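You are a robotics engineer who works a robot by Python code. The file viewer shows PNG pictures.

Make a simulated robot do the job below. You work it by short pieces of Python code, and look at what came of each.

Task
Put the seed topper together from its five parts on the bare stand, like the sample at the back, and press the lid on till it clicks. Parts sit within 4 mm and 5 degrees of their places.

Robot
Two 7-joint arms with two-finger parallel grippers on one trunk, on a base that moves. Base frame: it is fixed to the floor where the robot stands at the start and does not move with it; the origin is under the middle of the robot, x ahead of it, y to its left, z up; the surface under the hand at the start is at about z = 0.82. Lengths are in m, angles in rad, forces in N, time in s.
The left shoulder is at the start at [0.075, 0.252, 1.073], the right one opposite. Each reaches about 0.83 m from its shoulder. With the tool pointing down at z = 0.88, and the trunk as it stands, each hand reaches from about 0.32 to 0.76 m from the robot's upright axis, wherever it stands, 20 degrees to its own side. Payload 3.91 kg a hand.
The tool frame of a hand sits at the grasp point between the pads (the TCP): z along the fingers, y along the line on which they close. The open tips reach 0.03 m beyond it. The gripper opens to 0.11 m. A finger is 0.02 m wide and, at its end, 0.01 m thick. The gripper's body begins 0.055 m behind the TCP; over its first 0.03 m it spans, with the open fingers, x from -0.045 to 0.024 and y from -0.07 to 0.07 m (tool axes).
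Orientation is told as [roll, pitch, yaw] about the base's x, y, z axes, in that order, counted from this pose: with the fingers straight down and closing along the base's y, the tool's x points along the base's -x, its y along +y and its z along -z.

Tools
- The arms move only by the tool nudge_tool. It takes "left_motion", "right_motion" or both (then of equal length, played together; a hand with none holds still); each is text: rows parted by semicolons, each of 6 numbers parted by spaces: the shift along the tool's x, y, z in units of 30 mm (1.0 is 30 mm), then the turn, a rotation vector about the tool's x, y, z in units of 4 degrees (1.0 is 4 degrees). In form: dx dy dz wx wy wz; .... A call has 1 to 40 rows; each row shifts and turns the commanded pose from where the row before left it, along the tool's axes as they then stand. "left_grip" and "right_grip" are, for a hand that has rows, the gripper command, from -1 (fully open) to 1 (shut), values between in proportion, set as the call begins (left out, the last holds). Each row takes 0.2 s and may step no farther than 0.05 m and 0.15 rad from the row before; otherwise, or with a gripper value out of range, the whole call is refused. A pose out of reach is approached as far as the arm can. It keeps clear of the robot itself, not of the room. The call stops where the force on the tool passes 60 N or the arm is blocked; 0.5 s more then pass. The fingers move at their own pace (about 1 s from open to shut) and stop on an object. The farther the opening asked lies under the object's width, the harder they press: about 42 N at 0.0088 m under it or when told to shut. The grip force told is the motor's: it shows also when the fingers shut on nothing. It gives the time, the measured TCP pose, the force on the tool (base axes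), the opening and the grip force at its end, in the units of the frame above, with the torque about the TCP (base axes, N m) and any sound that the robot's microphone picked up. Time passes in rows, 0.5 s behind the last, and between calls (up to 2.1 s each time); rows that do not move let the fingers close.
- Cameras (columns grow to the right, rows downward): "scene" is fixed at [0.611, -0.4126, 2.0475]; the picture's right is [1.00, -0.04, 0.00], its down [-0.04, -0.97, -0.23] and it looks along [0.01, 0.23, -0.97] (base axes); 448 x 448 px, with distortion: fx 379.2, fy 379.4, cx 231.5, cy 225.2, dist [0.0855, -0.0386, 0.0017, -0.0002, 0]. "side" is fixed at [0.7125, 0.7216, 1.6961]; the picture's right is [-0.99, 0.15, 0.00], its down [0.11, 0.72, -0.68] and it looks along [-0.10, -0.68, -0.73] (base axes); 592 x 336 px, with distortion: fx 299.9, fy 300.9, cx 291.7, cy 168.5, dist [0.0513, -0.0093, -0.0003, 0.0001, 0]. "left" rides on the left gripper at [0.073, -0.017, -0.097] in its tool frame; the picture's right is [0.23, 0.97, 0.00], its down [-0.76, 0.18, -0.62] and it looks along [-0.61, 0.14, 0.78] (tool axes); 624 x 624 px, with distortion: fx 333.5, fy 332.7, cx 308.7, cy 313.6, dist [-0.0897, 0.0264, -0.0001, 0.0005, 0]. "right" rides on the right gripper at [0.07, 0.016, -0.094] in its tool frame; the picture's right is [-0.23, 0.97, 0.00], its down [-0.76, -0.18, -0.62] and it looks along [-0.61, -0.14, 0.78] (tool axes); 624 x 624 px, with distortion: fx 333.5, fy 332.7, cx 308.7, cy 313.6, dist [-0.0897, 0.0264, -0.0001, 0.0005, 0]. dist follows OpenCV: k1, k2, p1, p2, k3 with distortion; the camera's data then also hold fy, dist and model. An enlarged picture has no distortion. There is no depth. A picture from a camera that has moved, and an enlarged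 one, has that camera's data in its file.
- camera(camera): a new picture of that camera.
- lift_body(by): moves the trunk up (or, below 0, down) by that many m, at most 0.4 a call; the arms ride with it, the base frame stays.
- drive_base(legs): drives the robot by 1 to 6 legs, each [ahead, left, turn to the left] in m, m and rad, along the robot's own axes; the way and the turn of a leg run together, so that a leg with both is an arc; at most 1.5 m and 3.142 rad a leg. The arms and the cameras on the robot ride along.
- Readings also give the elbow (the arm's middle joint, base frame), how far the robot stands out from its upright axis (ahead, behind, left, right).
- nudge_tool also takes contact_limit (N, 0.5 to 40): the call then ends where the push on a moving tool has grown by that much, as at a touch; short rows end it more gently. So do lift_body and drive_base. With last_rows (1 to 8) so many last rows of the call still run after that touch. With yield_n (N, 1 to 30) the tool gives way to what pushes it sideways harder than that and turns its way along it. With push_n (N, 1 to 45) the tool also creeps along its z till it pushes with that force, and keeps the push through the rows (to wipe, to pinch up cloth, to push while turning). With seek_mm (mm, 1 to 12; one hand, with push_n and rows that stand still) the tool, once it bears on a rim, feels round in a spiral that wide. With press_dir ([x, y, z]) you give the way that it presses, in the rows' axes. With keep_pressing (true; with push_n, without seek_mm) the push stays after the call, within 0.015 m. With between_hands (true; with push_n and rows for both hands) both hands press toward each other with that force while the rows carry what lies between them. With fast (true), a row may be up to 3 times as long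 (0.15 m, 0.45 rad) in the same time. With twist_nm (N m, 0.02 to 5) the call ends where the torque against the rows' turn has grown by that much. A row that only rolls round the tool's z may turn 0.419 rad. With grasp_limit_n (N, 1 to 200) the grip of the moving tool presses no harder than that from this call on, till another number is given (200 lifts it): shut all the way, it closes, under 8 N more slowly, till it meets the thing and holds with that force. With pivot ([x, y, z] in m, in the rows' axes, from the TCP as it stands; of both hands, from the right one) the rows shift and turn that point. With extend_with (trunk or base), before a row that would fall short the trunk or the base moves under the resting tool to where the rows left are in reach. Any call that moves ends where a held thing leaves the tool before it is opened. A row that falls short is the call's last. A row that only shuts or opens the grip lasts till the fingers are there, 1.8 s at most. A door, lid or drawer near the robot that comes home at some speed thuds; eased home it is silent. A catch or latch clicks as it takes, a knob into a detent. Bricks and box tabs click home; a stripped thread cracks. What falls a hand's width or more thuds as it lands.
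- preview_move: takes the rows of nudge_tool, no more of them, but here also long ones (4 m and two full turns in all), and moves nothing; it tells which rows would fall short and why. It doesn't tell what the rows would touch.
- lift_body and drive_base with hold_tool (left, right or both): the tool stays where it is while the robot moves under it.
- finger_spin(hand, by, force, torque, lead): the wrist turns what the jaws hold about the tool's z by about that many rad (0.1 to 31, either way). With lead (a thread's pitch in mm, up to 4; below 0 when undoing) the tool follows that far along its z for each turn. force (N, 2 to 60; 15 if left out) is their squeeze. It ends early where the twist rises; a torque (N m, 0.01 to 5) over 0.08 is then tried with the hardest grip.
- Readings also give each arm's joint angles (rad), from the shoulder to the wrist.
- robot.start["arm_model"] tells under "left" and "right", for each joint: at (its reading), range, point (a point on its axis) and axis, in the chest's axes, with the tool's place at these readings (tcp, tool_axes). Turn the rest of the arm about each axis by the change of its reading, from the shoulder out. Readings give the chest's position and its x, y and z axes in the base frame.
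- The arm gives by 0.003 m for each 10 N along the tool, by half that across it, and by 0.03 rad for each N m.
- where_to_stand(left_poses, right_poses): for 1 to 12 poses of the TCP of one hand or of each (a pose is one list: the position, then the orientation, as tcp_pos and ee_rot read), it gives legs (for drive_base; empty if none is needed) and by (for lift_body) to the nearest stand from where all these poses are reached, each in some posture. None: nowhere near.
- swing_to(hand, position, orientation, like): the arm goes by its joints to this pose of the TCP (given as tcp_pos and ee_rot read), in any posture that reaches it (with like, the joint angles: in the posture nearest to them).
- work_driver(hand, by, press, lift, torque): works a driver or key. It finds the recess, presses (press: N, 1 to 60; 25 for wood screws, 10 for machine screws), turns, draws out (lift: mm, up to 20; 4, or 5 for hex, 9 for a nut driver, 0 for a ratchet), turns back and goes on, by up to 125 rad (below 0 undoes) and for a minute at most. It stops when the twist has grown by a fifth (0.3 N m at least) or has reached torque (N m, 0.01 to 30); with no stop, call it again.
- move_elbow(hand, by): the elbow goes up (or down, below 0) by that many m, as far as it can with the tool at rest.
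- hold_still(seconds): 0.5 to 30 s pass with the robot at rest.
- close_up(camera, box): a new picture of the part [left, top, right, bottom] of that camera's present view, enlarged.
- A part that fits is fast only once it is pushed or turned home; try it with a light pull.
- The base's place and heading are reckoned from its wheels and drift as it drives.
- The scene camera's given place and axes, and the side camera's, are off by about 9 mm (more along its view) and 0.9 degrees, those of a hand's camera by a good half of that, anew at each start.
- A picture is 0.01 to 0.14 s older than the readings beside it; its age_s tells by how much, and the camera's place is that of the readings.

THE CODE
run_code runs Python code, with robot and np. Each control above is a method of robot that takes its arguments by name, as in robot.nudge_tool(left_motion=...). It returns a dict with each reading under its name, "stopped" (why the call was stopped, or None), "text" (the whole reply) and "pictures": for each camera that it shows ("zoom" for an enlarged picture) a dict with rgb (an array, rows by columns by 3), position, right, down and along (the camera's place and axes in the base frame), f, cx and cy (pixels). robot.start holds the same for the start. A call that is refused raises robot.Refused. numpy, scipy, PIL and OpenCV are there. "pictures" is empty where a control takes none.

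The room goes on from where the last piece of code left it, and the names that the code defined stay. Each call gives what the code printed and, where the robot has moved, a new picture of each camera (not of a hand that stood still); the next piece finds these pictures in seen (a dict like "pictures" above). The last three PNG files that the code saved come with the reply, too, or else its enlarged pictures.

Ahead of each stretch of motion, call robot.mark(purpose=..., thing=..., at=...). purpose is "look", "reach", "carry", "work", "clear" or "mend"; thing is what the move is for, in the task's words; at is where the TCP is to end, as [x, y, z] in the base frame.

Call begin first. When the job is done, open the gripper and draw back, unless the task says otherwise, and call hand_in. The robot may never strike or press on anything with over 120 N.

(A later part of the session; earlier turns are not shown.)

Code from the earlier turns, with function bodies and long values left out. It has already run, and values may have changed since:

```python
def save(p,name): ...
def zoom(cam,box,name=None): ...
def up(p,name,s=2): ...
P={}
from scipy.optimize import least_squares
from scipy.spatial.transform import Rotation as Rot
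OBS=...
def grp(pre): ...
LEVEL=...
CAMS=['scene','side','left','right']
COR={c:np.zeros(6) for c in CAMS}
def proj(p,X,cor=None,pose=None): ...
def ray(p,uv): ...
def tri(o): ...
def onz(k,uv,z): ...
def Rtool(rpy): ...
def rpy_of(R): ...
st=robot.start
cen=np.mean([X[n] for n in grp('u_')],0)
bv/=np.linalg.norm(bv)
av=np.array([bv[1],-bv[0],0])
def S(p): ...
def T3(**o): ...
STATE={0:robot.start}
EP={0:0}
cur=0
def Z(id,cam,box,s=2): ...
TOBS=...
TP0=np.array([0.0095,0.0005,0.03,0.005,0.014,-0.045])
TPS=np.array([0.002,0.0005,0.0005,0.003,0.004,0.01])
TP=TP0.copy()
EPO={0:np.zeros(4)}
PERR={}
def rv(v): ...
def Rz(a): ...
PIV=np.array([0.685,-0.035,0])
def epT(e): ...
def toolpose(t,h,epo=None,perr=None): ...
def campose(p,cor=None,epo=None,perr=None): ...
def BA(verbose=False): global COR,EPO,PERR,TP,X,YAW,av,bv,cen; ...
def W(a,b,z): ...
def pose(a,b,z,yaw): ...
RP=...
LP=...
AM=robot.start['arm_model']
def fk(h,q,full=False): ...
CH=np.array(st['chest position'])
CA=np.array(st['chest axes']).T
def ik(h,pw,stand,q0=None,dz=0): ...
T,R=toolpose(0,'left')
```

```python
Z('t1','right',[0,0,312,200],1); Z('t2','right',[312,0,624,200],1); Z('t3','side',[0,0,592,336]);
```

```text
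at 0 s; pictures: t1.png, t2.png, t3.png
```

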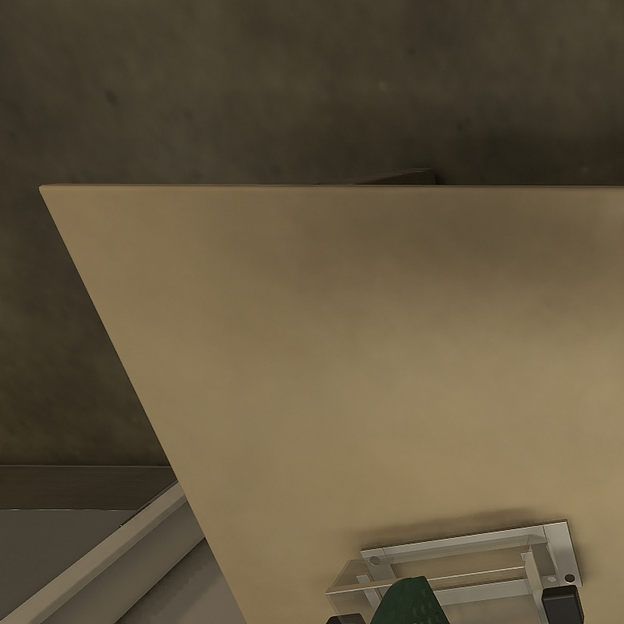

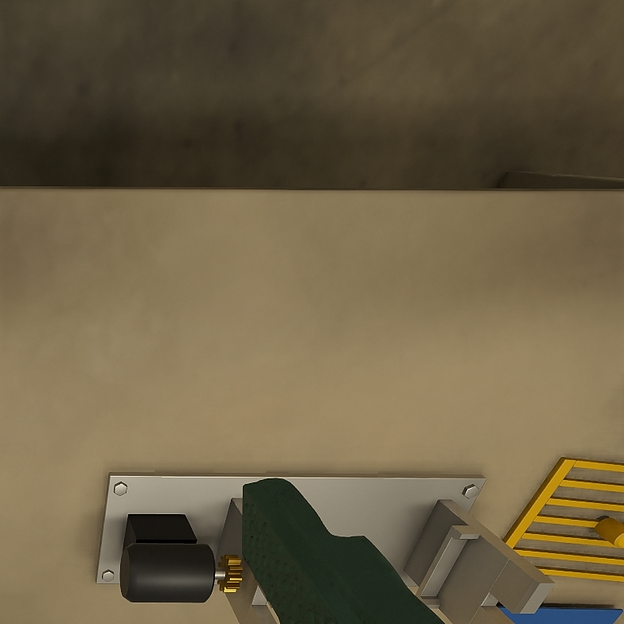

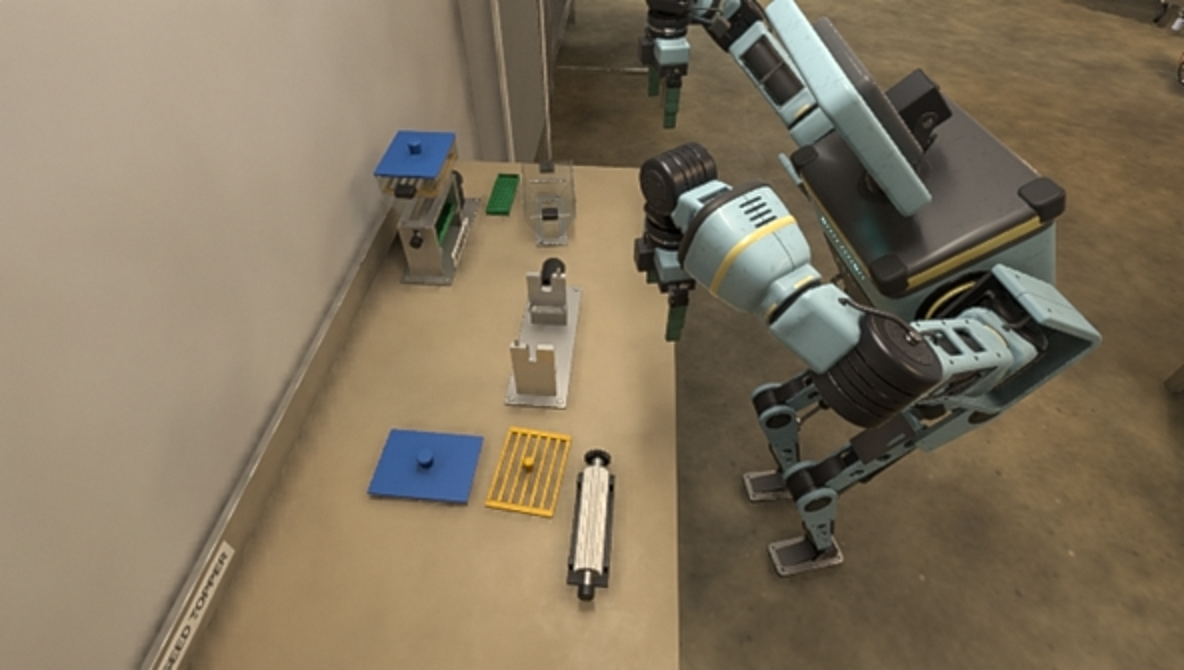

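```python
import time
def rel(p,stand):
    x,y,th=stand; q=Rz(-th)@(np.array(p[:3])-np.array([x,y,0])); return [float(v) for v in q]+[0,0,float(p[5]-th)]
for a,b,th in[(-0.46,-0.19,0),(-0.44,-0.18,0),(-0.42,-0.18,0)]:
    w=W(a,b,0); stand=(w[0],w[1],YAW+np.radians(th)); print(a,b,th); t0=time.time()
    for h,L in(('right',RP),('left',LP)):
        for p in L:
            r=robot.where_to_stand(**{h+'_poses':[rel(p,stand)]}); q,e=ik(h,p,stand)
            print('  ',h,S(p[:3]),r.get('legs'),r.get('by'),q.round(2),round(e,4))
    print(time.time()-t0)
```

```text
-0.46 -0.19 0
   right [ 0.172 -0.537  0.853] [[0.075, 0.0, 0.0]] 0.0 [ 2.24  0.71 -1.89  1.18  1.75 -1.39 -1.13] 0.0
   right [ 0.    -0.016  0.913] [[0.075, 0.075, 0.0]] 0.0 [ 2.33 -0.31 -1.74  1.11  1.86 -1.45 -0.18] 0.0
   right [ 0.    -0.016  1.03 ] [[0.0, 0.15, 0.0]] 0.0 [ 2.52 -0.33 -1.62  0.98  1.98 -1.63 -0.26] 0.0
   right [ 0.058 -0.526  0.915] [] 0.0 [ 2.43  1.01 -1.88  1.77  1.72 -1.49 -1.  ] 0.0
   right [ 0.    -0.094  1.08 ] [[0.0, 0.075, 0.0]] 0.0 [ 2.58 -0.08 -1.55  1.24  2.01 -1.7  -0.21] 0.0
   left [-0.12  0.33  0.86] [] 0.0 [ 2.31  1.78 -1.8   2.07 -1.63  1.55 -1.27] 0.0
   left [0.    0.    0.946] [] 0.0 [ 2.47  0.78 -1.79  2.01 -1.34  1.49 -0.38] 0.0
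   left [ 0.027 -0.341  0.915] [[0.0, 0.0, -0.262]] 0.0 [ 2.39 -0.27 -1.83  1.1  -1.19  1.4  -0.11] 0.0
   left [-0.     0.094  1.08 ] [] 0.0 [ 2.73  0.95 -1.74  1.85 -1.14  1.79 -0.65] 0.0
   left [-0.01   0.241  0.86 ] [] 0.0 [ 2.29  1.35 -1.83  1.92 -1.57  1.47 -1.09] 0.0
   left [0.   0.   1.13] [] 0.0 [ 2.85  0.67 -1.79  1.73 -0.98  1.74 -0.53] 0.0
   left [0.158 0.248 0.865] [[0.075, 0.0, 0.0]] 0.0 [ 2.2   0.86 -1.78  1.12 -1.46  1.46 -2.89] 0.0
   left [0.  0.  1.1] [] 0.0 [ 2.8   0.7  -1.79  1.79 -1.02  1.69 -0.5 ] 0.0
4.66450309753418
-0.44 -0.18 0
   right [ 0.172 -0.537  0.853] [[0.075, 0.0, 0.0]] 0.0 [ 2.26  0.79 -1.9   1.29  1.73 -1.38 -1.1 ] 0.0
   right [ 0.    -0.016  0.913] [[0.0, 0.075, 0.0]] 0.0 [ 2.34 -0.26 -1.73  1.25  1.84 -1.44 -0.1 ] 0.0
   right [ 0.    -0.016  1.03 ] [[0.075, 0.075, 0.0]] 0.0 [ 2.53 -0.27 -1.6   1.13  1.98 -1.62 -0.17] 0.0
   right [ 0.058 -0.526  0.915] [] 0.0 [ 2.46  1.07 -1.9   1.85  1.71 -1.5  -0.99] 0.0
   right [ 0.    -0.094  1.08 ] [[0.0, 0.075, 0.0]] 0.0 [ 2.58 -0.04 -1.52  1.36  2.02 -1.69 -0.14] 0.0
   left [-0.12  0.33  0.86] [] 0.0 [ 2.31  1.83 -1.8   2.15 -1.64  1.56 -1.24] 0.0
   left [0.    0.    0.946] [] 0.0 [ 2.48  0.77 -1.79  2.08 -1.33  1.48 -0.31] 0.0
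   left [ 0.027 -0.341  0.915] [[0.0, 0.0, -0.262]] 0.0 [ 2.41 -0.29 -1.84  1.15 -1.17  1.38 -0.06] 0.0
   left [-0.     0.094  1.08 ] [] 0.0 [ 2.75  0.96 -1.74  1.92 -1.11  1.77 -0.59] 0.0
   left [-0.01   0.241  0.86 ] [] 0.0 [ 2.29  1.39 -1.82  2.01 -1.58  1.48 -1.04] 0.0
   left [0.   0.   1.13] [] 0.0 [ 2.89  0.68 -1.79  1.79 -0.94  1.71 -0.48] 0.0
   left [0.158 0.248 0.865] [[0.075, 0.0, 0.0]] 0.0 [ 2.22  0.92 -1.79  1.26 -1.47  1.46 -2.81] 0.0
   left [0.  0.  1.1] [] 0.0 [ 2.84  0.7  -1.8   1.86 -0.99  1.66 -0.45] 0.0
4.911328554153442
-0.42 -0.18 0
   right [ 0.172 -0.537  0.853] [] -0.1 [ 2.28  0.84 -1.91  1.4   1.71 -1.37 -1.05] 0.0
   right [ 0.    -0.016  0.913] [[0.075, 0.0, 0.0]] 0.0 [ 2.35 -0.25 -1.72  1.32  1.84 -1.43 -0.03] 0.0
   right [ 0.    -0.016  1.03 ] [[0.075, 0.075, 0.0]] 0.0 [ 2.53 -0.26 -1.58  1.21  1.98 -1.6  -0.1 ] 0.0
   right [ 0.058 -0.526  0.915] [] 0.0 [ 2.48  1.12 -1.91  1.93  1.71 -1.5  -0.95] 0.0
   right [ 0.    -0.094  1.08 ] [] 0.1 [ 2.59 -0.02 -1.51  1.43  2.03 -1.68 -0.07] 0.0
   left [-0.12  0.33  0.86] [] 0.0 [ 2.32  1.9  -1.79  2.2  -1.64  1.58 -1.26] 0.0
   left [0.    0.    0.946] [] 0.0 [ 2.49  0.8  -1.79  2.15 -1.33  1.48 -0.26] 0.0
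   left [ 0.027 -0.341  0.915] [[0.075, 0.0, 0.0]] 0.0 [ 2.44 -0.27 -1.85  1.24 -1.15  1.34  0.01] 0.0
   left [-0.     0.094  1.08 ] [] 0.0 [ 2.77  0.99 -1.73  1.99 -1.09  1.78 -0.55] 0.0
   left [-0.01   0.241  0.86 ] [] 0.0 [ 2.29  1.45 -1.82  2.08 -1.59  1.49 -1.02] 0.0
   left [0.   0.   1.13] [] 0.0 [ 2.92  0.7  -1.8   1.86 -0.91  1.7  -0.44] 0.0
   left [0.158 0.248 0.865] [[0.075, 0.0, 0.0]] 0.0 [ 2.23  0.98 -1.79  1.37 -1.49  1.45 -2.77] 0.0
   left [0.  0.  1.1] [] 0.0 [ 2.87  0.73 -1.8   1.93 -0.96  1.65 -0.41] 0.0
4.3206775188446045
at 0 s; pictures: scene, side
```

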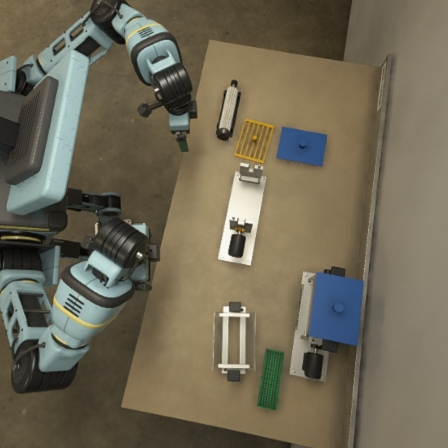

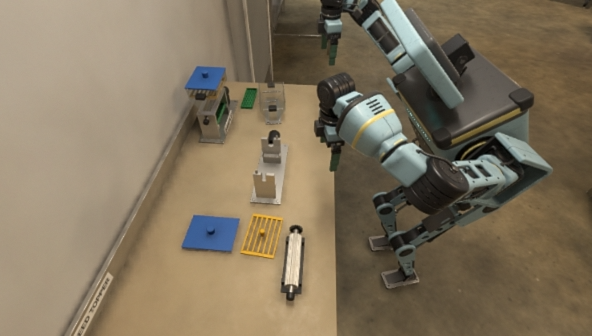

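```python
def PR(p): return np.array(p[:3],float),Rtool(p[3:])
def rows_from(seq):
    out=[]
    for (T0,Ra),(T1,Rb) in zip(seq[:-1],seq[1:]):
        d=Ra.T@(T1-T0)/0.03; w=Rot.from_matrix(Ra.T@Rb).as_rotvec()/np.radians(4)
        out.append(' '.join('%.5f'%v for v in np.concatenate([d,w])))
    return '; '.join(out)
CMD={h:(np.array(st[h+'_tcp_pos']),Rtool([0,0,0])) for h in('left','right')}
def prev(stand,**kw):
    args={h+'_motion':rows_from([CMD[h]]+[PR(rel(p,stand)) for p in L]) for h,L in kw.items()}
    try: print('   ',robot.preview_move(**args)['text'])
    except robot.Refused as e: print('   refused',e)
for a,b,th in[(-0.44,-0.17,0),(-0.41,-0.17,0)]:
    w=W(a,b,0); stand=(w[0],w[1],YAW+np.radians(th)); print(a,b,th,stand)
    prev(stand,right=[pose(0.172,-0.537,1.0,90),RP[0],pose(0.172,-0.537,1.0,90),pose(0.08,-0.4,1.02,90),RP[2],RP[1]],left=[pose(-0.12,0.33,1.05,90)]*6)
    prev(stand,left=[pose(-0.12,0.33,1.0,90),LP[0],pose(-0.12,0.33,1.0,90),pose(0,0,1.03,90),LP[1],pose(0,0,1.03,90),pose(0.027,-0.341,1.0,99),LP[2],pose(0.027,-0.341,1.09,99),LP[3],pose(0,0.094,1.05,90)],
         right=[pose(0.058,-0.526,1.0,99)]*7+[RP[3],pose(0.058,-0.526,1.09,99),RP[4],pose(0,-0.094,1.05,90)])
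    prev(stand,left=[pose(-0.01,0.241,1.0,85),LP[4],pose(-0.01,0.241,1.13,85),LP[5],pose(0,0,1.06,90),LP[5],pose(0.158,0.248,1.0,0),LP[6],pose(0.158,0.248,1.0,0),pose(0,0,1.13,90),LP[7]])
```

```text
-0.44 -0.17 0 (np.float64(0.21487626942146557), np.float64(-0.09802633362813212), np.float64(-0.2423556102703156))
    left hand would fall short: row 1, 2, 3, 4, 5, 6 (row 1: joint 1, 6 at its end (1 is at the shoulder); short by 0.07 m and 0.244 rad; another posture of the arm reaches the last pose; with extend_with the robot looks for a place from which the rows are in reach)
right hand would fall short: row 5, 6 (row 5: the arm would meet the robot's body; short by 0.023 m and 0.0 rad; another posture of the arm reaches the last pose; with extend_with the robot looks for a place from which the rows are in reach)
    left hand would fall short: row 7, 8, 9, 10 (row 7: the arm would meet the robot's body; short by 0.046 m and 0.017 rad; another posture of the arm reaches the last pose; with extend_with the robot looks for a place from which the rows are in reach)
    every row is in reach
-0.41 -0.17 0 (np.float64(0.24399952979230058), np.float64(-0.10522603538393795), np.float64(-0.2423556102703156))
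    left hand would fall short: row 1, 2, 3, 4, 5, 6 (row 1: joint 1, 6 at its end (1 is at the shoulder); short by 0.098 m and 0.332 rad; another posture of the arm reaches the last pose; with extend_with the robot looks for a place from which the rows are in reach)
right hand would fall short: row 5, 6 (row 5: the arm would meet the robot's body; short by 0.015 m and 0.0 rad; another posture of the arm reaches the last pose; with extend_with the robot looks for a place from which the rows are in reach)
    left hand would fall short: row 7, 8, 9, 10 (row 7: the arm would meet the robot's body; short by 0.036 m and 0.017 rad; another posture of the arm reaches the last pose; with extend_with the robot looks for a place from which the rows are in reach)
    left hand would fall short: row 3 (row 3: joint 1, 6 at its end (1 is at the shoulder); short by 0.015 m and 0.0 rad; another posture of the arm reaches the last pose; with extend_with the robot looks for a place from which the rows are in reach)
at 0 s; pictures: scene, side
```

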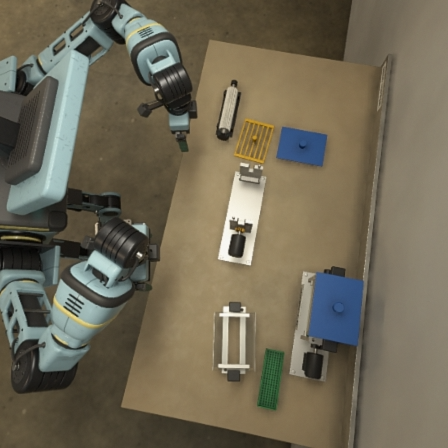

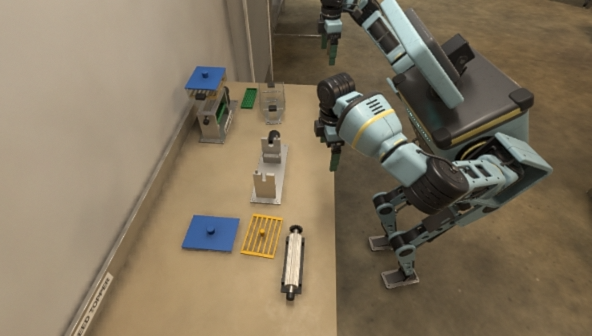

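```python
def pose(a,b,z,yaw,lean=0):
    # lean>0: wrist toward the tool's +x (camera) side
    return list(W(a,b,z))+[0,float(-np.radians(lean)),float(YAW+np.radians(yaw))]
def rel(p,stand):
    x,y,th=stand; q=Rz(-th)@(np.array(p[:3])-np.array([x,y,0])); return [float(v) for v in q]+[p[3],p[4],float(p[5]-th)]
print(Rtool(pose(0,0,0,90,15)[3:]).T@bv)
for a,b,th in[(-0.46,-0.15,0),(-0.44,-0.15,0),(-0.44,-0.16,0)]:
    w=W(a,b,0); stand=(w[0],w[1],YAW+np.radians(th)); print(a,b,th,stand)
    for m in (0,0.015):
        print(' margin',m)
        prev(stand,right=[pose(0.172+m,-0.551,1.0,90),pose(0.172+m,-0.551,0.853,90),pose(0.172,-0.551,1.0,90),pose(0.08,-0.4,1.02,90),pose(0,-0.03+m,1.02,90),pose(0,-0.03+m,0.912,90)],left=[pose(-0.12,0.33,0.97,90)]*6)
        prev(stand,left=[pose(-0.12,0.33,0.97,90),LP[0],pose(-0.12,0.33,0.95,90),pose(0,0,1.03,90),LP[1],pose(0,0,1.03,90),pose(0.027,-0.33-m,1.0,99,-18),pose(0.027,-0.334-m,0.925,99,-18),pose(0.027,-0.334-m,1.0,99,-18),pose(0.02,-0.25,1.09,99,-18),pose(0,0.1,1.09,90,-18),pose(0,0.1,1.05,90,-18)],
         right=[pose(0.058,-0.533,1.0,99,10)]*7+[pose(0.058,-0.533,0.925,99,10),pose(0.058,-0.533,1.0,99,10),pose(0.051,-0.449,1.09,99,10),pose(0,-0.1+m,1.09,90,10),pose(0,-0.1,1.05,90,10)])
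```

```text
[-0.9659 -0.      0.2588]
-0.46 -0.15 0 (np.float64(0.2002605636781128), np.float64(-0.0738110255437049), np.float64(-0.2423556102703156))
 margin 0
    every row is in reach
    every row is in reach
 margin 0.015
    right hand would fall short: row 5 (row 5: the arm would meet the robot's body; short by 0.006 m and 0.0 rad; the last pose is in reach with the trunk moved by 0.05 m; with extend_with the robot looks for a place from which the rows are in reach)
    left hand would fall short: row 7, 9 (row 7: the arm would meet the robot's body; short by 0.011 m and 0.017 rad; another posture of the arm reaches the last pose; with extend_with the robot looks for a place from which the rows are in reach)
-0.44 -0.15 0 (np.float64(0.21967607059200278), np.float64(-0.0786108267142421), np.float64(-0.2423556102703156))
 margin 0
    every row is in reach
    every row is in reach
 margin 0.015
    every row is in reach
    every row is in reach
-0.44 -0.16 0 (np.float64(0.21727617000673416), np.float64(-0.08831858017118713), np.float64(-0.2423556102703156))
 margin 0
    every row is in reach
    every row is in reach
 margin 0.015
    right hand would fall short: row 5 (row 5: the arm would meet the robot's body; short by 0.011 m and 0.0 rad; another posture of the arm reaches the last pose; with extend_with the robot looks for a place from which the rows are in reach)
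    every row is in reach
at 0 s; pictures: scene, side
```

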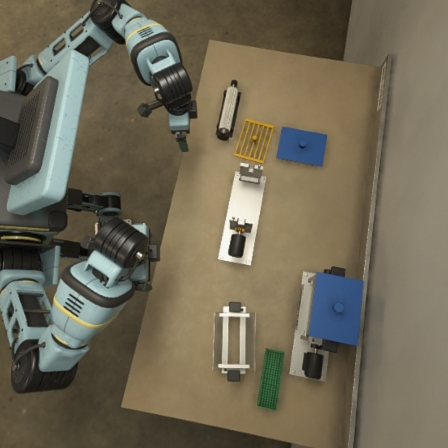

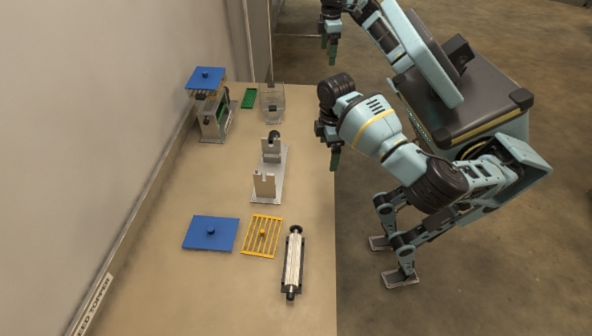

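```python
w=W(-0.44,-0.15,0); th=float(YAW); d=w[:2]-np.array(st['robot x, y, heading'][:2])
M=np.array([[np.sin(th)/th,-(1-np.cos(th))/th],[(1-np.cos(th))/th,np.sin(th)/th]]); v=np.linalg.solve(M,d); print(v)
endR=Rz(th)@np.array(st['right_tcp_pos'])+np.array([w[0],w[1],0])
robot.mark(purpose='reach',thing='green sieve tray (step up to the table)',at=[float(x) for x in endR])
r=robot.drive_base(legs=[[float(v[0]),float(v[1]),th]])
print(r['text'])
epoch=1; EPO[1]=np.zeros(4)
def note_state(r):
    global cur,st
    cur+=1; STATE[cur]={k:v for k,v in r.items() if k!='pictures'}; EP[cur]=epoch; st=STATE[cur]
note_state(r)
```

```text
[ 0.2287 -0.0506]
clock: 2.1
left_tcp_pos: [0.7459, -0.089, 1.1054]
left_ee_rot: [0.0, -0.002, -0.241]
left_wrist_force: [-0.3, -0.5, -0.9]
left_moment: [-0.02, 0.0, 0.02]
left_width: 0.1101
left_gripper_force: 0.1
left_joint angles: [2.578, 0.445, -1.546, 1.51, -1.166, 1.808, -2.023]
left_elbow: [0.6562, 0.1951, 1.2104]
right_tcp_pos: [0.5745, -0.4441, 1.2088]
right_ee_rot: [0.0, 0.0, -0.241]
right_wrist_force: [0.2, 0.4, -0.1]
right_moment: [-0.01, 0.03, 0.0]
right_width: 0.1102
right_gripper_force: 0.0
right_joint angles: [2.943, 0.819, -1.677, 1.637, 2.196, -2.011, 0.93]
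right_elbow: [0.3508, -0.5983, 1.2543]
trunk travel left (down, up): [-0.336, 0.178]
robot x, y, heading: [0.2214, -0.0788, -0.241]
stands out: [0.561, 0.309, 0.434, 0.546]
chest position: [0.2794, -0.0931, 1.0833]
chest axes: [[0.8269, -0.2028, -0.5245], [0.2383, 0.9712, 0.0003], [0.5093, -0.1253, 0.8514]]
at 2 s; pictures: scene, right, left, side
```

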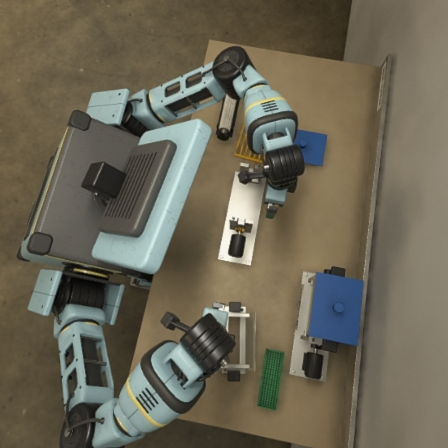

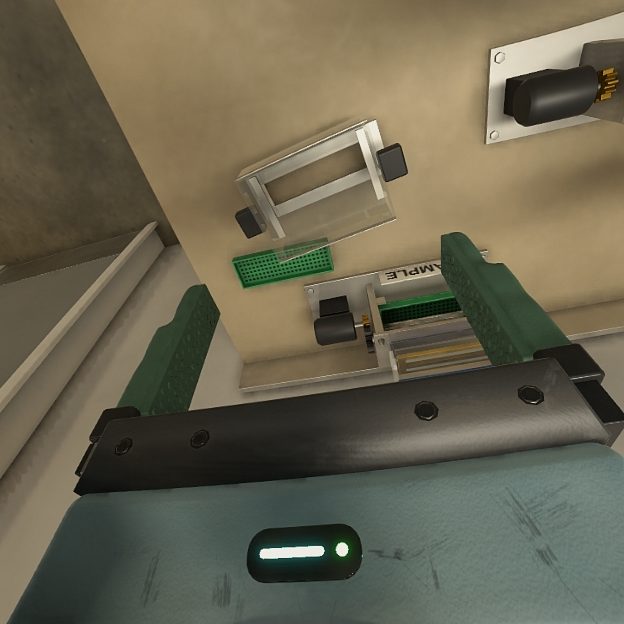

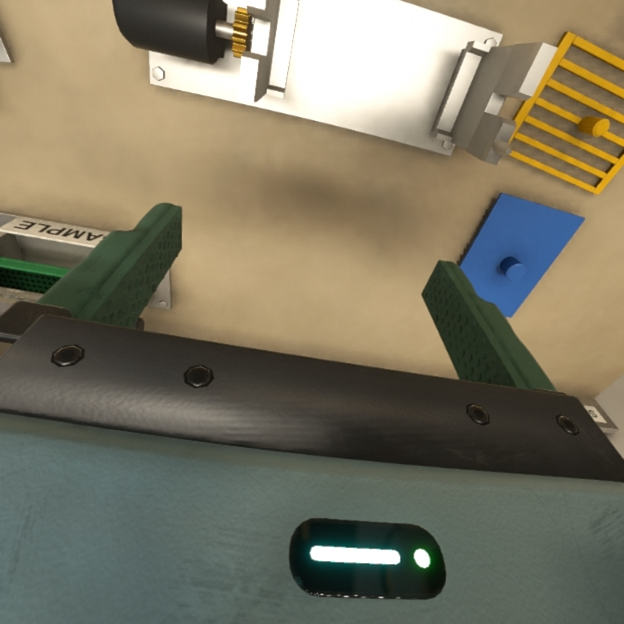

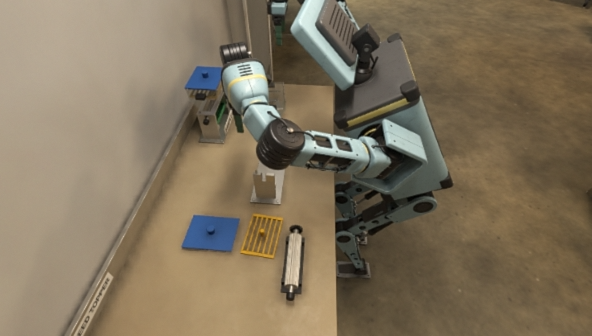

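```python
Z('r5','right',[222,105,412,295]); Z('r6','right',[474,20,624,170]); Z('r7','right',[295,255,455,415]);
```

```text
at 2 s; pictures: r5.png, r6.png, r7.png
```

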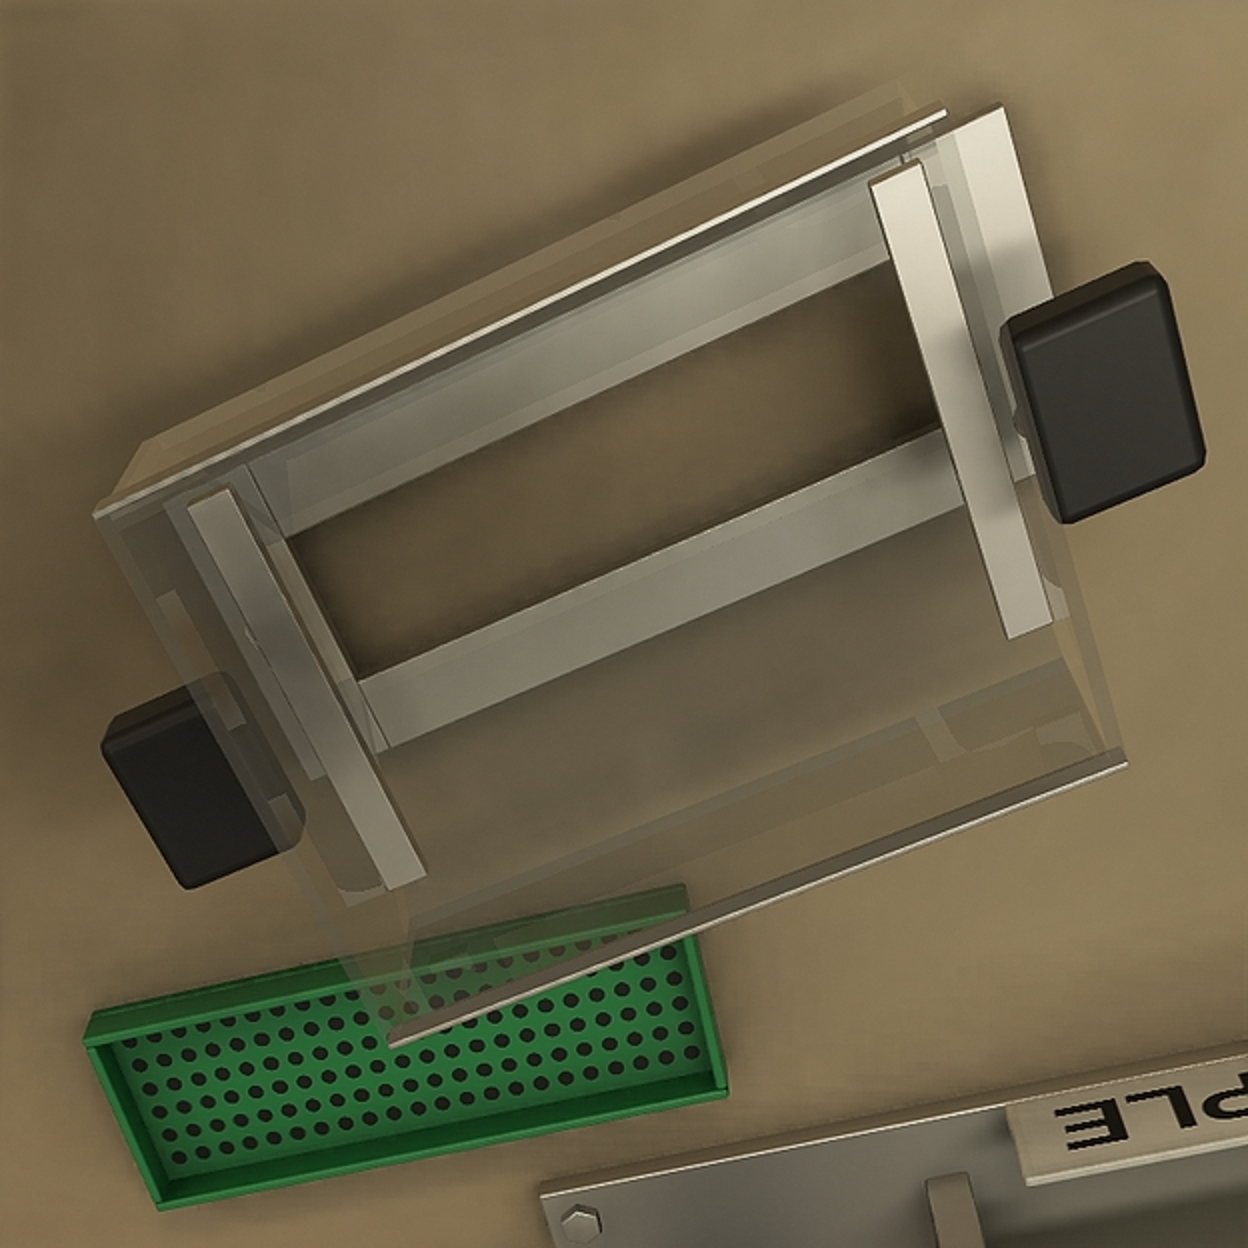

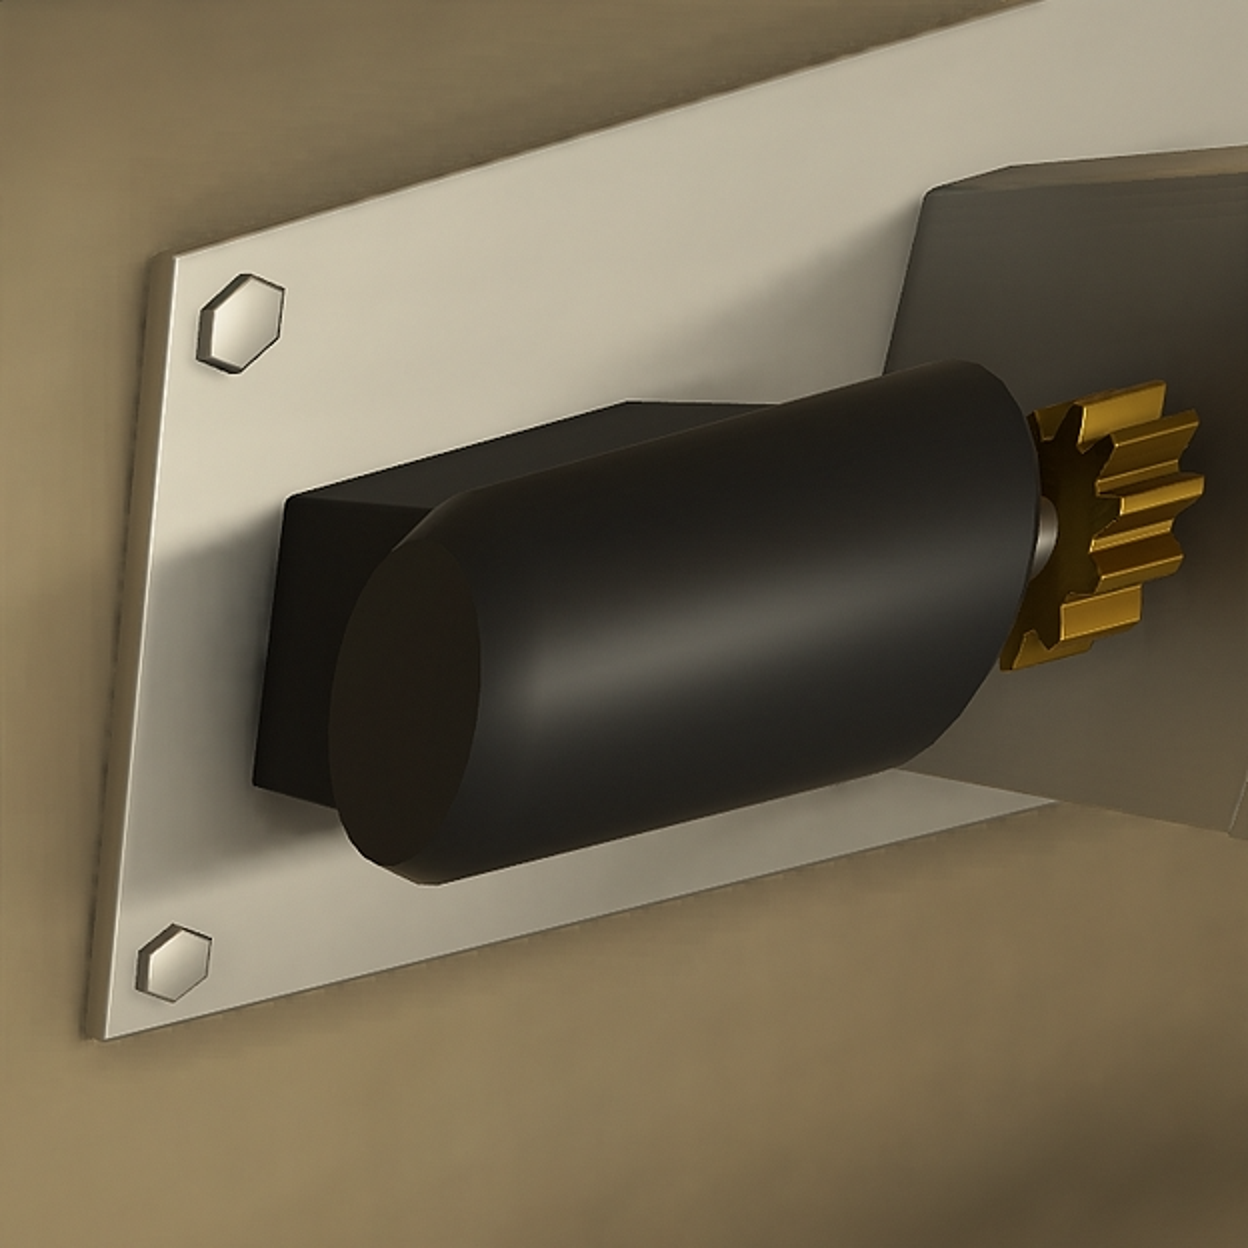

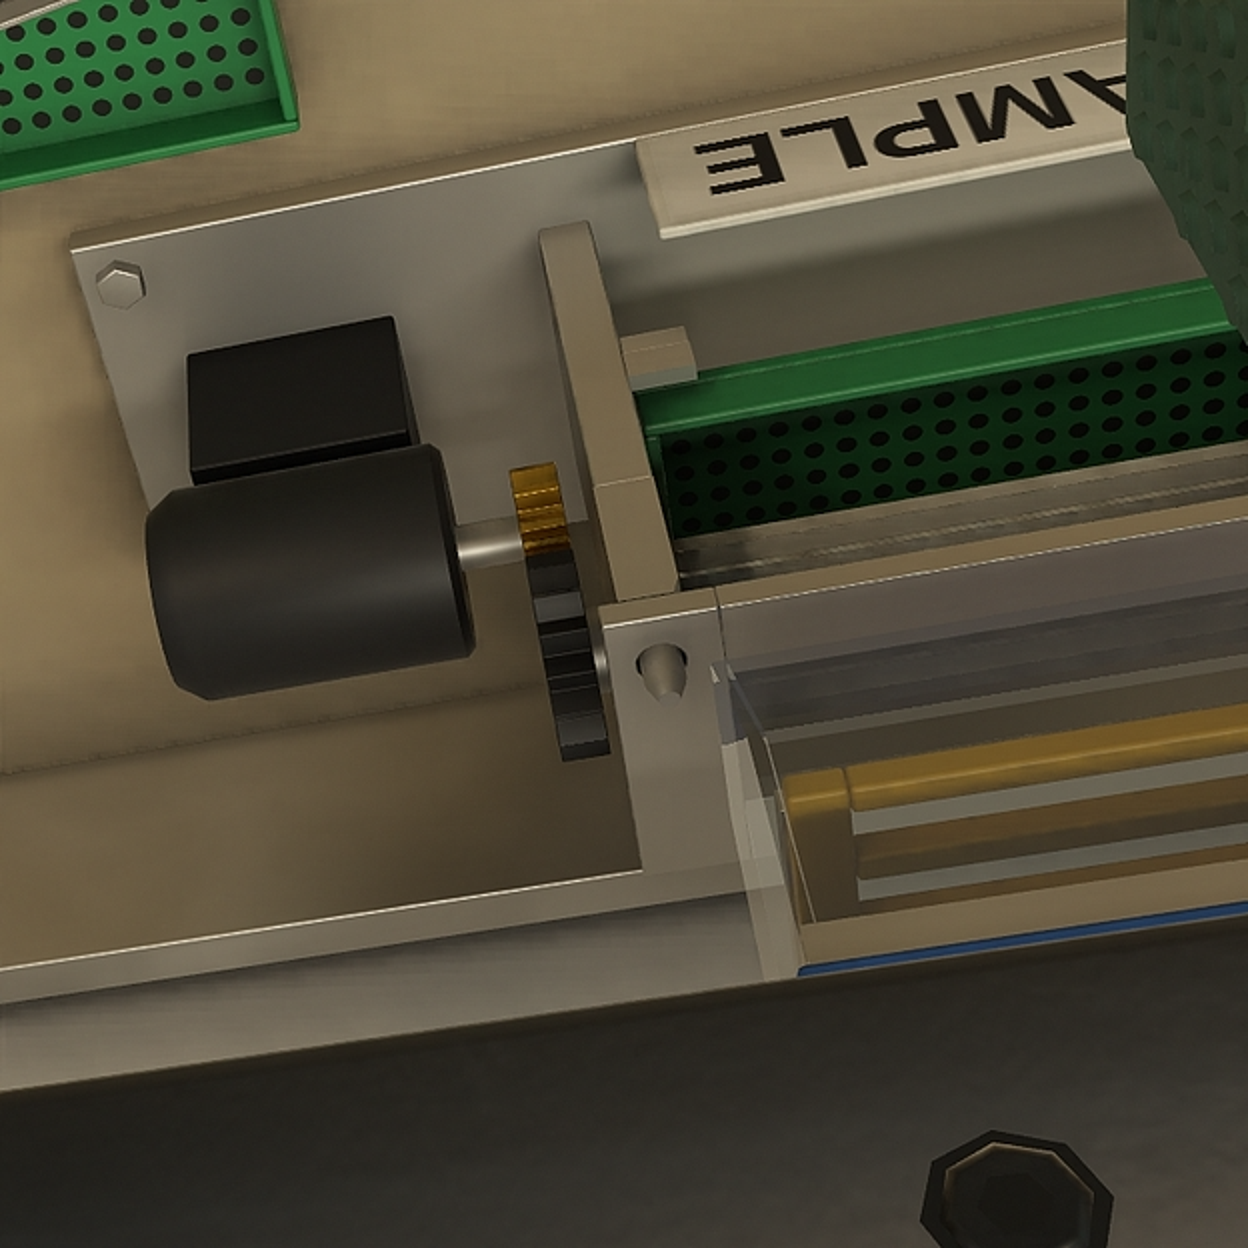

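```python
Z('l6','left',[140,0,300,160]); Z('l7','left',[420,15,624,219]); Z('l8','left',[450,180,600,330]);
```

```text
at 2 s; pictures: l6.png, l7.png, l8.png
```

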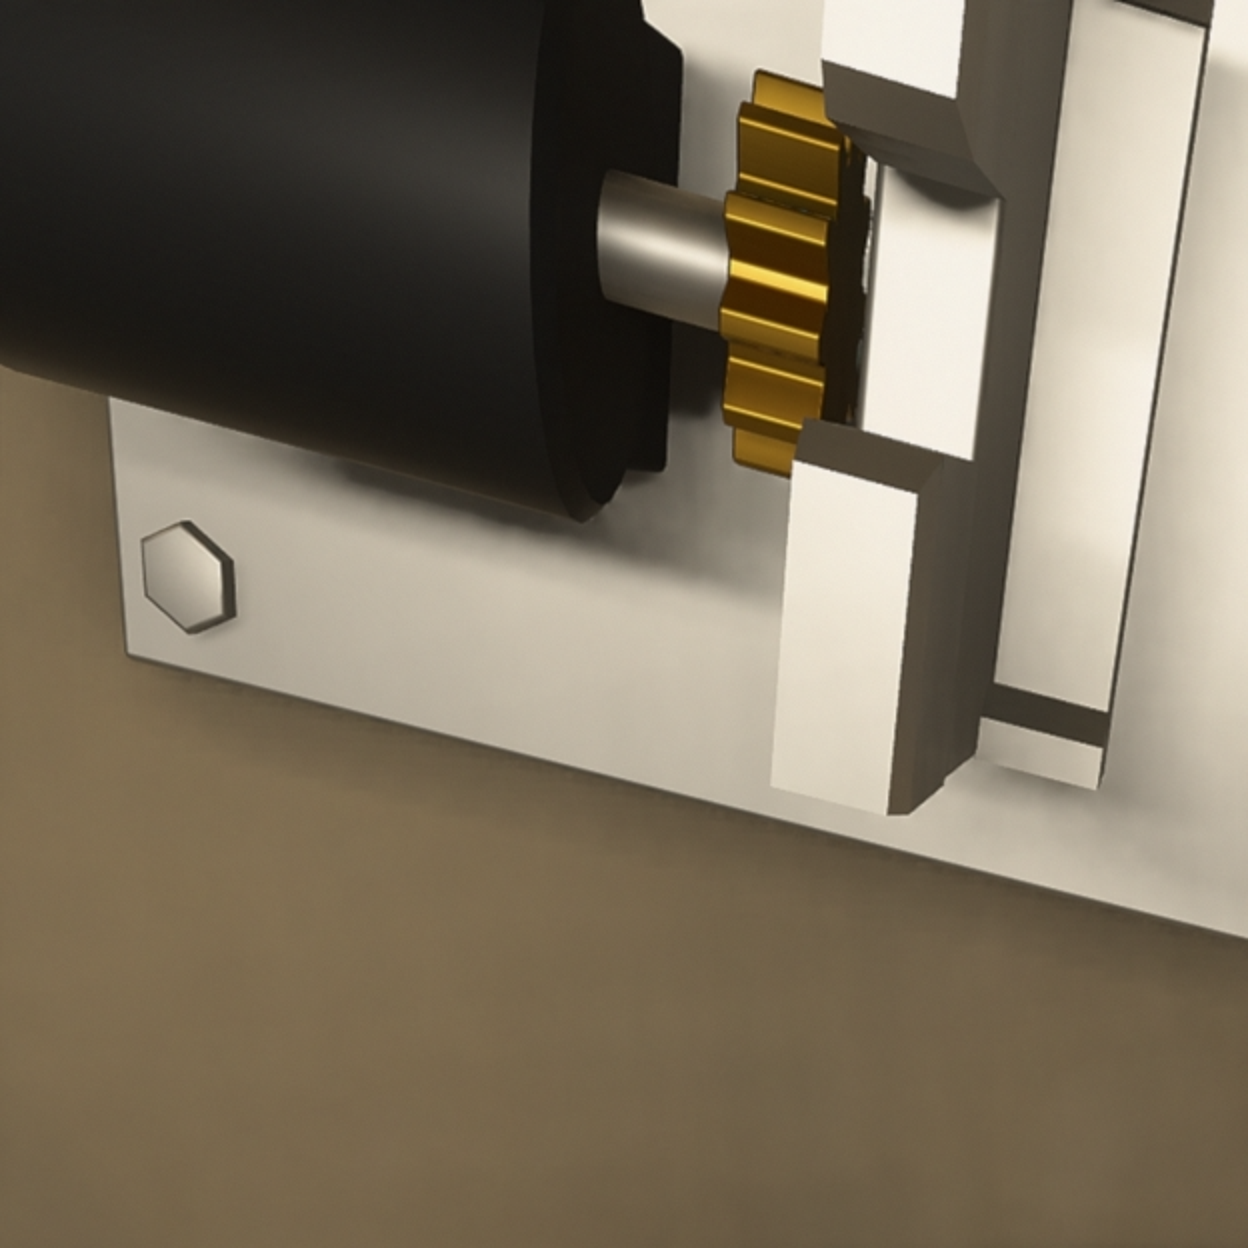

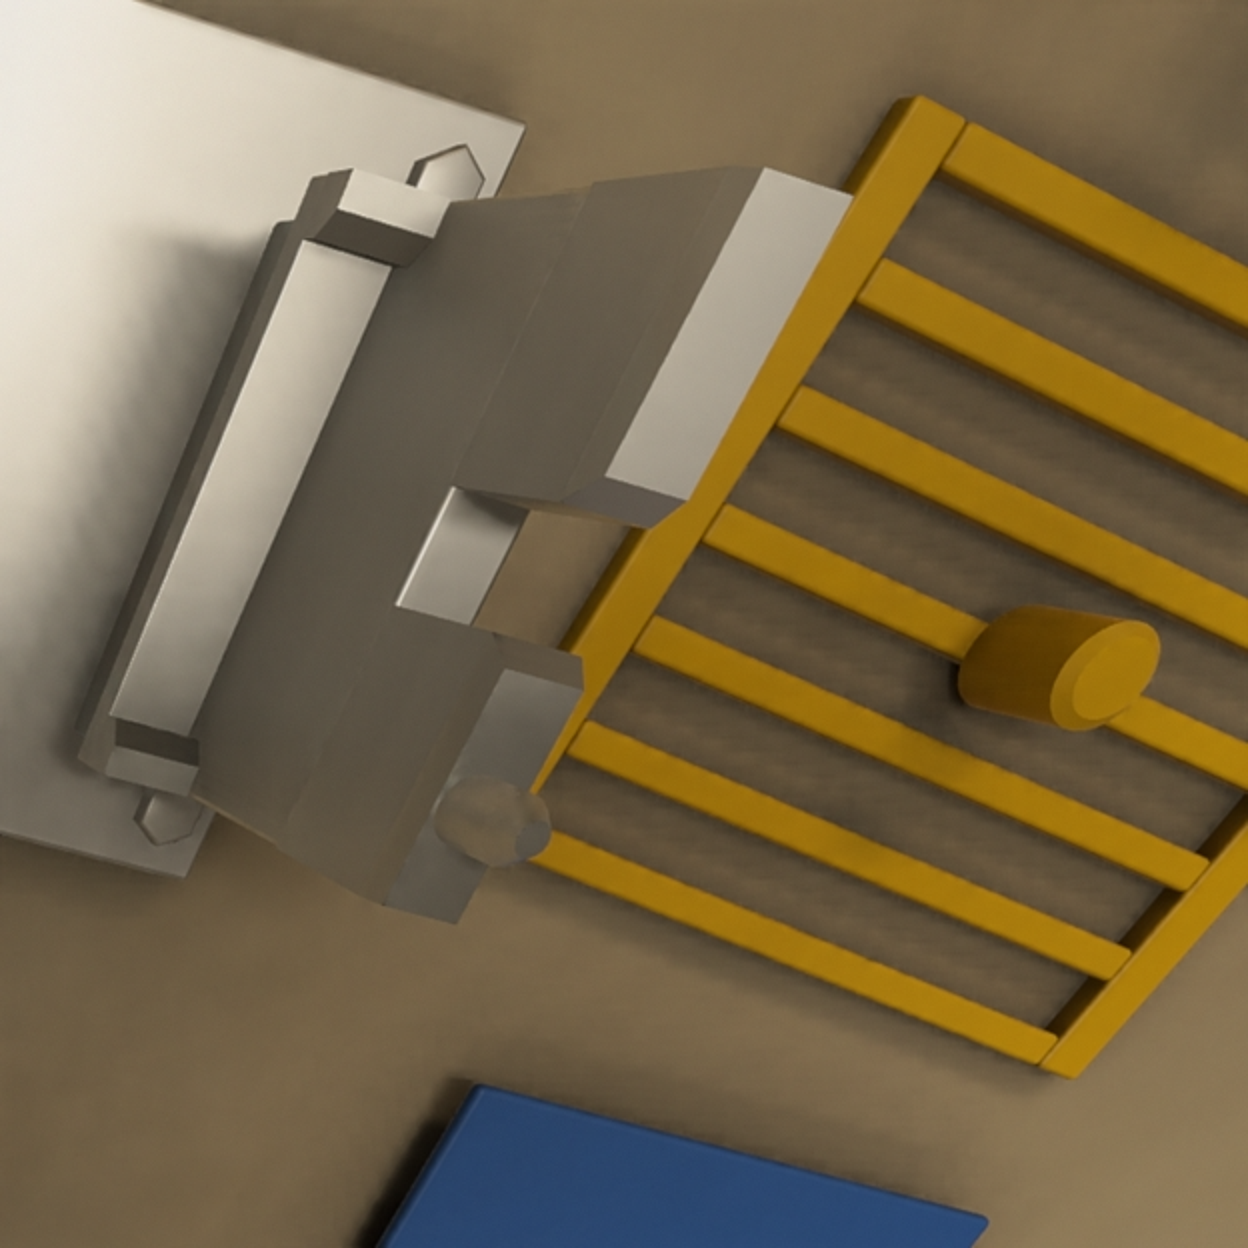

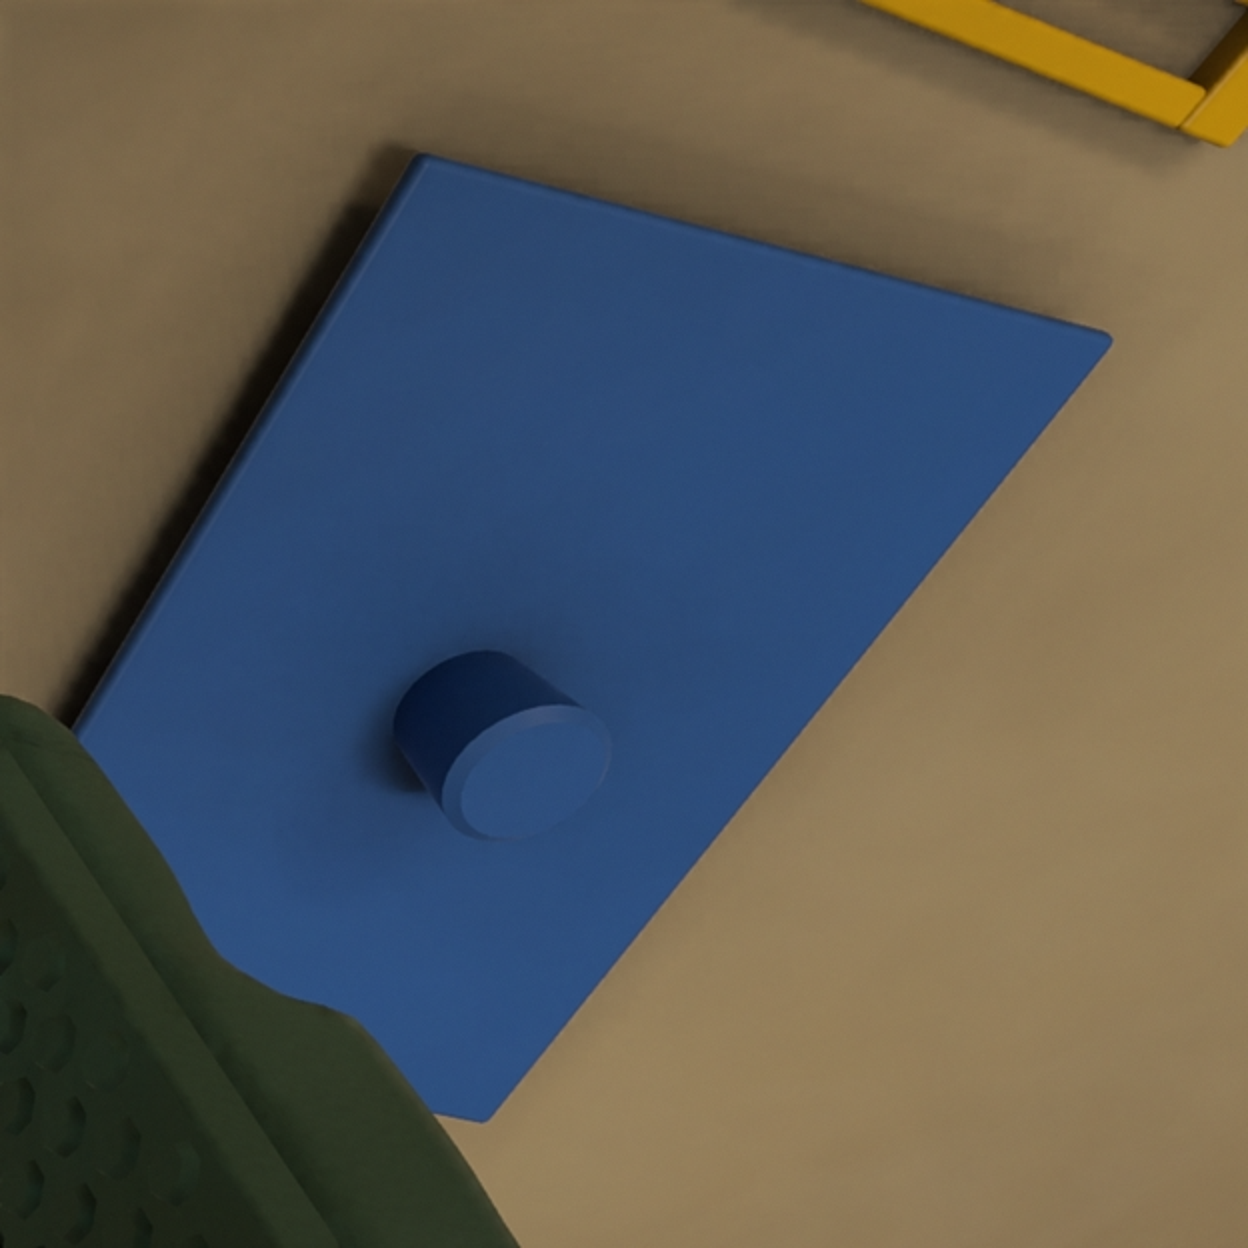

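```python
def add(k,**pts):
    for n,uv in pts.items(): OBS.setdefault(n,{})[k]=uv
add('r5',hr_nL=(945,112),hr_nR=(95,516),hr_fL=(1127,764),hr_fR=(390,1047),h_nL=(1004,107),hl_nL=(870,186),hl_nR=(231,489),t_nR=(84,1043),t_fR=(159,1211),t_fL=(728,1094),Sc_nR=(541,1196),Sb_nR=(580,1227))
add('r6',b_nR=(247,320),b_fR=(179,963),c_nR=(176,258),c_fR=(106,1039))
add('r7',Sc_nR=(72,251),Sb_nR=(119,289),t_fL=(298,129))
add('l6',b_fR=(183,576),c_fR=(127,655),u_fR=(771,786))
add('l7',c_nL=(526,125),c_fL=(186,877),u_nL=(853,194),u_fL=(457,924),pinL=(532,841),g_nR=(919,95),g_fL=(1076,1079),g_k=(1115,676),l_nR=(478,1084),l_nL=(990,1219))
add('l8',l_nR=(421,154),l_nL=(1115,337),l_fL=(487,1123),l_k=(534,780))
BA()
def W(a,b,z): return np.array([cen[0],cen[1],0])+a*av+b*bv+np.array([0,0,z])
for n in X:
    if n[0] in 'htpu': print(n,S(X[n]))
```

```text
rms 1.6098833733916984
  out lefttip(1, -1) l4 [0.1 6.4]
  out lefttip(1, 1) l5 [-7.4 -4.2]
  out lefttip(-1, 1) l5 [-3.4 -5.7]
  out righttip(1, 1) r1 [ 4.  -1.2]
  out righttip(-1, 1) r1 [4.9 7.5]
scene [-0.0006  0.0003 -0.0104  0.0182  0.008   0.0141] [0.0014 0.0013 0.0014 0.0011 0.0013 0.0013]
side [ 0.0003 -0.0044 -0.0029 -0.006  -0.0009  0.0063] [0.0013 0.0009 0.0016 0.0008 0.0012 0.0011]
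left [-0.0016  0.004   0.0016  0.0039 -0.0052  0.0084] [0.0003 0.0004 0.0006 0.0016 0.0015 0.0013]
right [-0.0015 -0.0047 -0.0188 -0.0083 -0.0161  0.0005] [0.0003 0.0004 0.0006 0.0015 0.0016 0.0012]
TP [ 0.0097  0.0006  0.0301  0.0055  0.0151 -0.0476] EPO {0: array([0., 0., 0., 0.]), 1: array([ 0.0011, -0.0023, -0.0053, -0.0001])}
PERR {(0, 'left'): [-0.2, -0.2, 0.4, 0.7, 0.5, -0.2], (0, 'right'): [0.2, 0.2, -0.3, 0.5, 0.4, -0.4], (1, 'left'): [0.0, 0.3, 0.2, 0.1, -0.1, -1.0], (1, 'right'): [-0.0, -0.3, -0.3, -1.2, -0.5, 0.2]}
stand [ 0.6825 -0.0388  0.9551] -13.909701596481396 sd [0.0006 0.0005 0.0008] len 0.3128614498246423
pinL [0.024  0.0877 0.9712]
pinR [-0.0239 -0.0877  0.9713]
u_nL [-0.036   0.0936  0.9551]
u_fL [0.0359 0.0938 0.9551]
u_fR [ 0.0359 -0.0936  0.9551]
u_nR [-0.0358 -0.0938  0.9551]
h_hL [ 0.0523 -0.342   0.8265]
h_hR [ 0.0341 -0.5232  0.8266]
h_nL [-0.0081 -0.3422  0.8263]
h_fL [ 0.0621 -0.3306  0.8264]
h_nR [ 0.0241 -0.5345  0.8264]
h_fR [ 0.0943 -0.5229  0.8266]
hr_nL [-0.0277 -0.3645  0.9299]
hr_fL [ 0.088  -0.3452  0.9301]
hr_nR [-0.0018 -0.5196  0.9303]
hr_fR [ 0.1141 -0.5001  0.9302]
hl_nL [-0.0119 -0.3745  0.8864]
hl_nR [ 0.01   -0.5048  0.8867]
t_nL [ 0.1435 -0.4392  0.8373]
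t_fL [ 0.2001 -0.4403  0.8366]
t_nR [ 0.1441 -0.6009  0.837 ]
t_fR [ 0.1999 -0.601   0.8368]
at 2 s; pictures: none, as the robot has not moved
```

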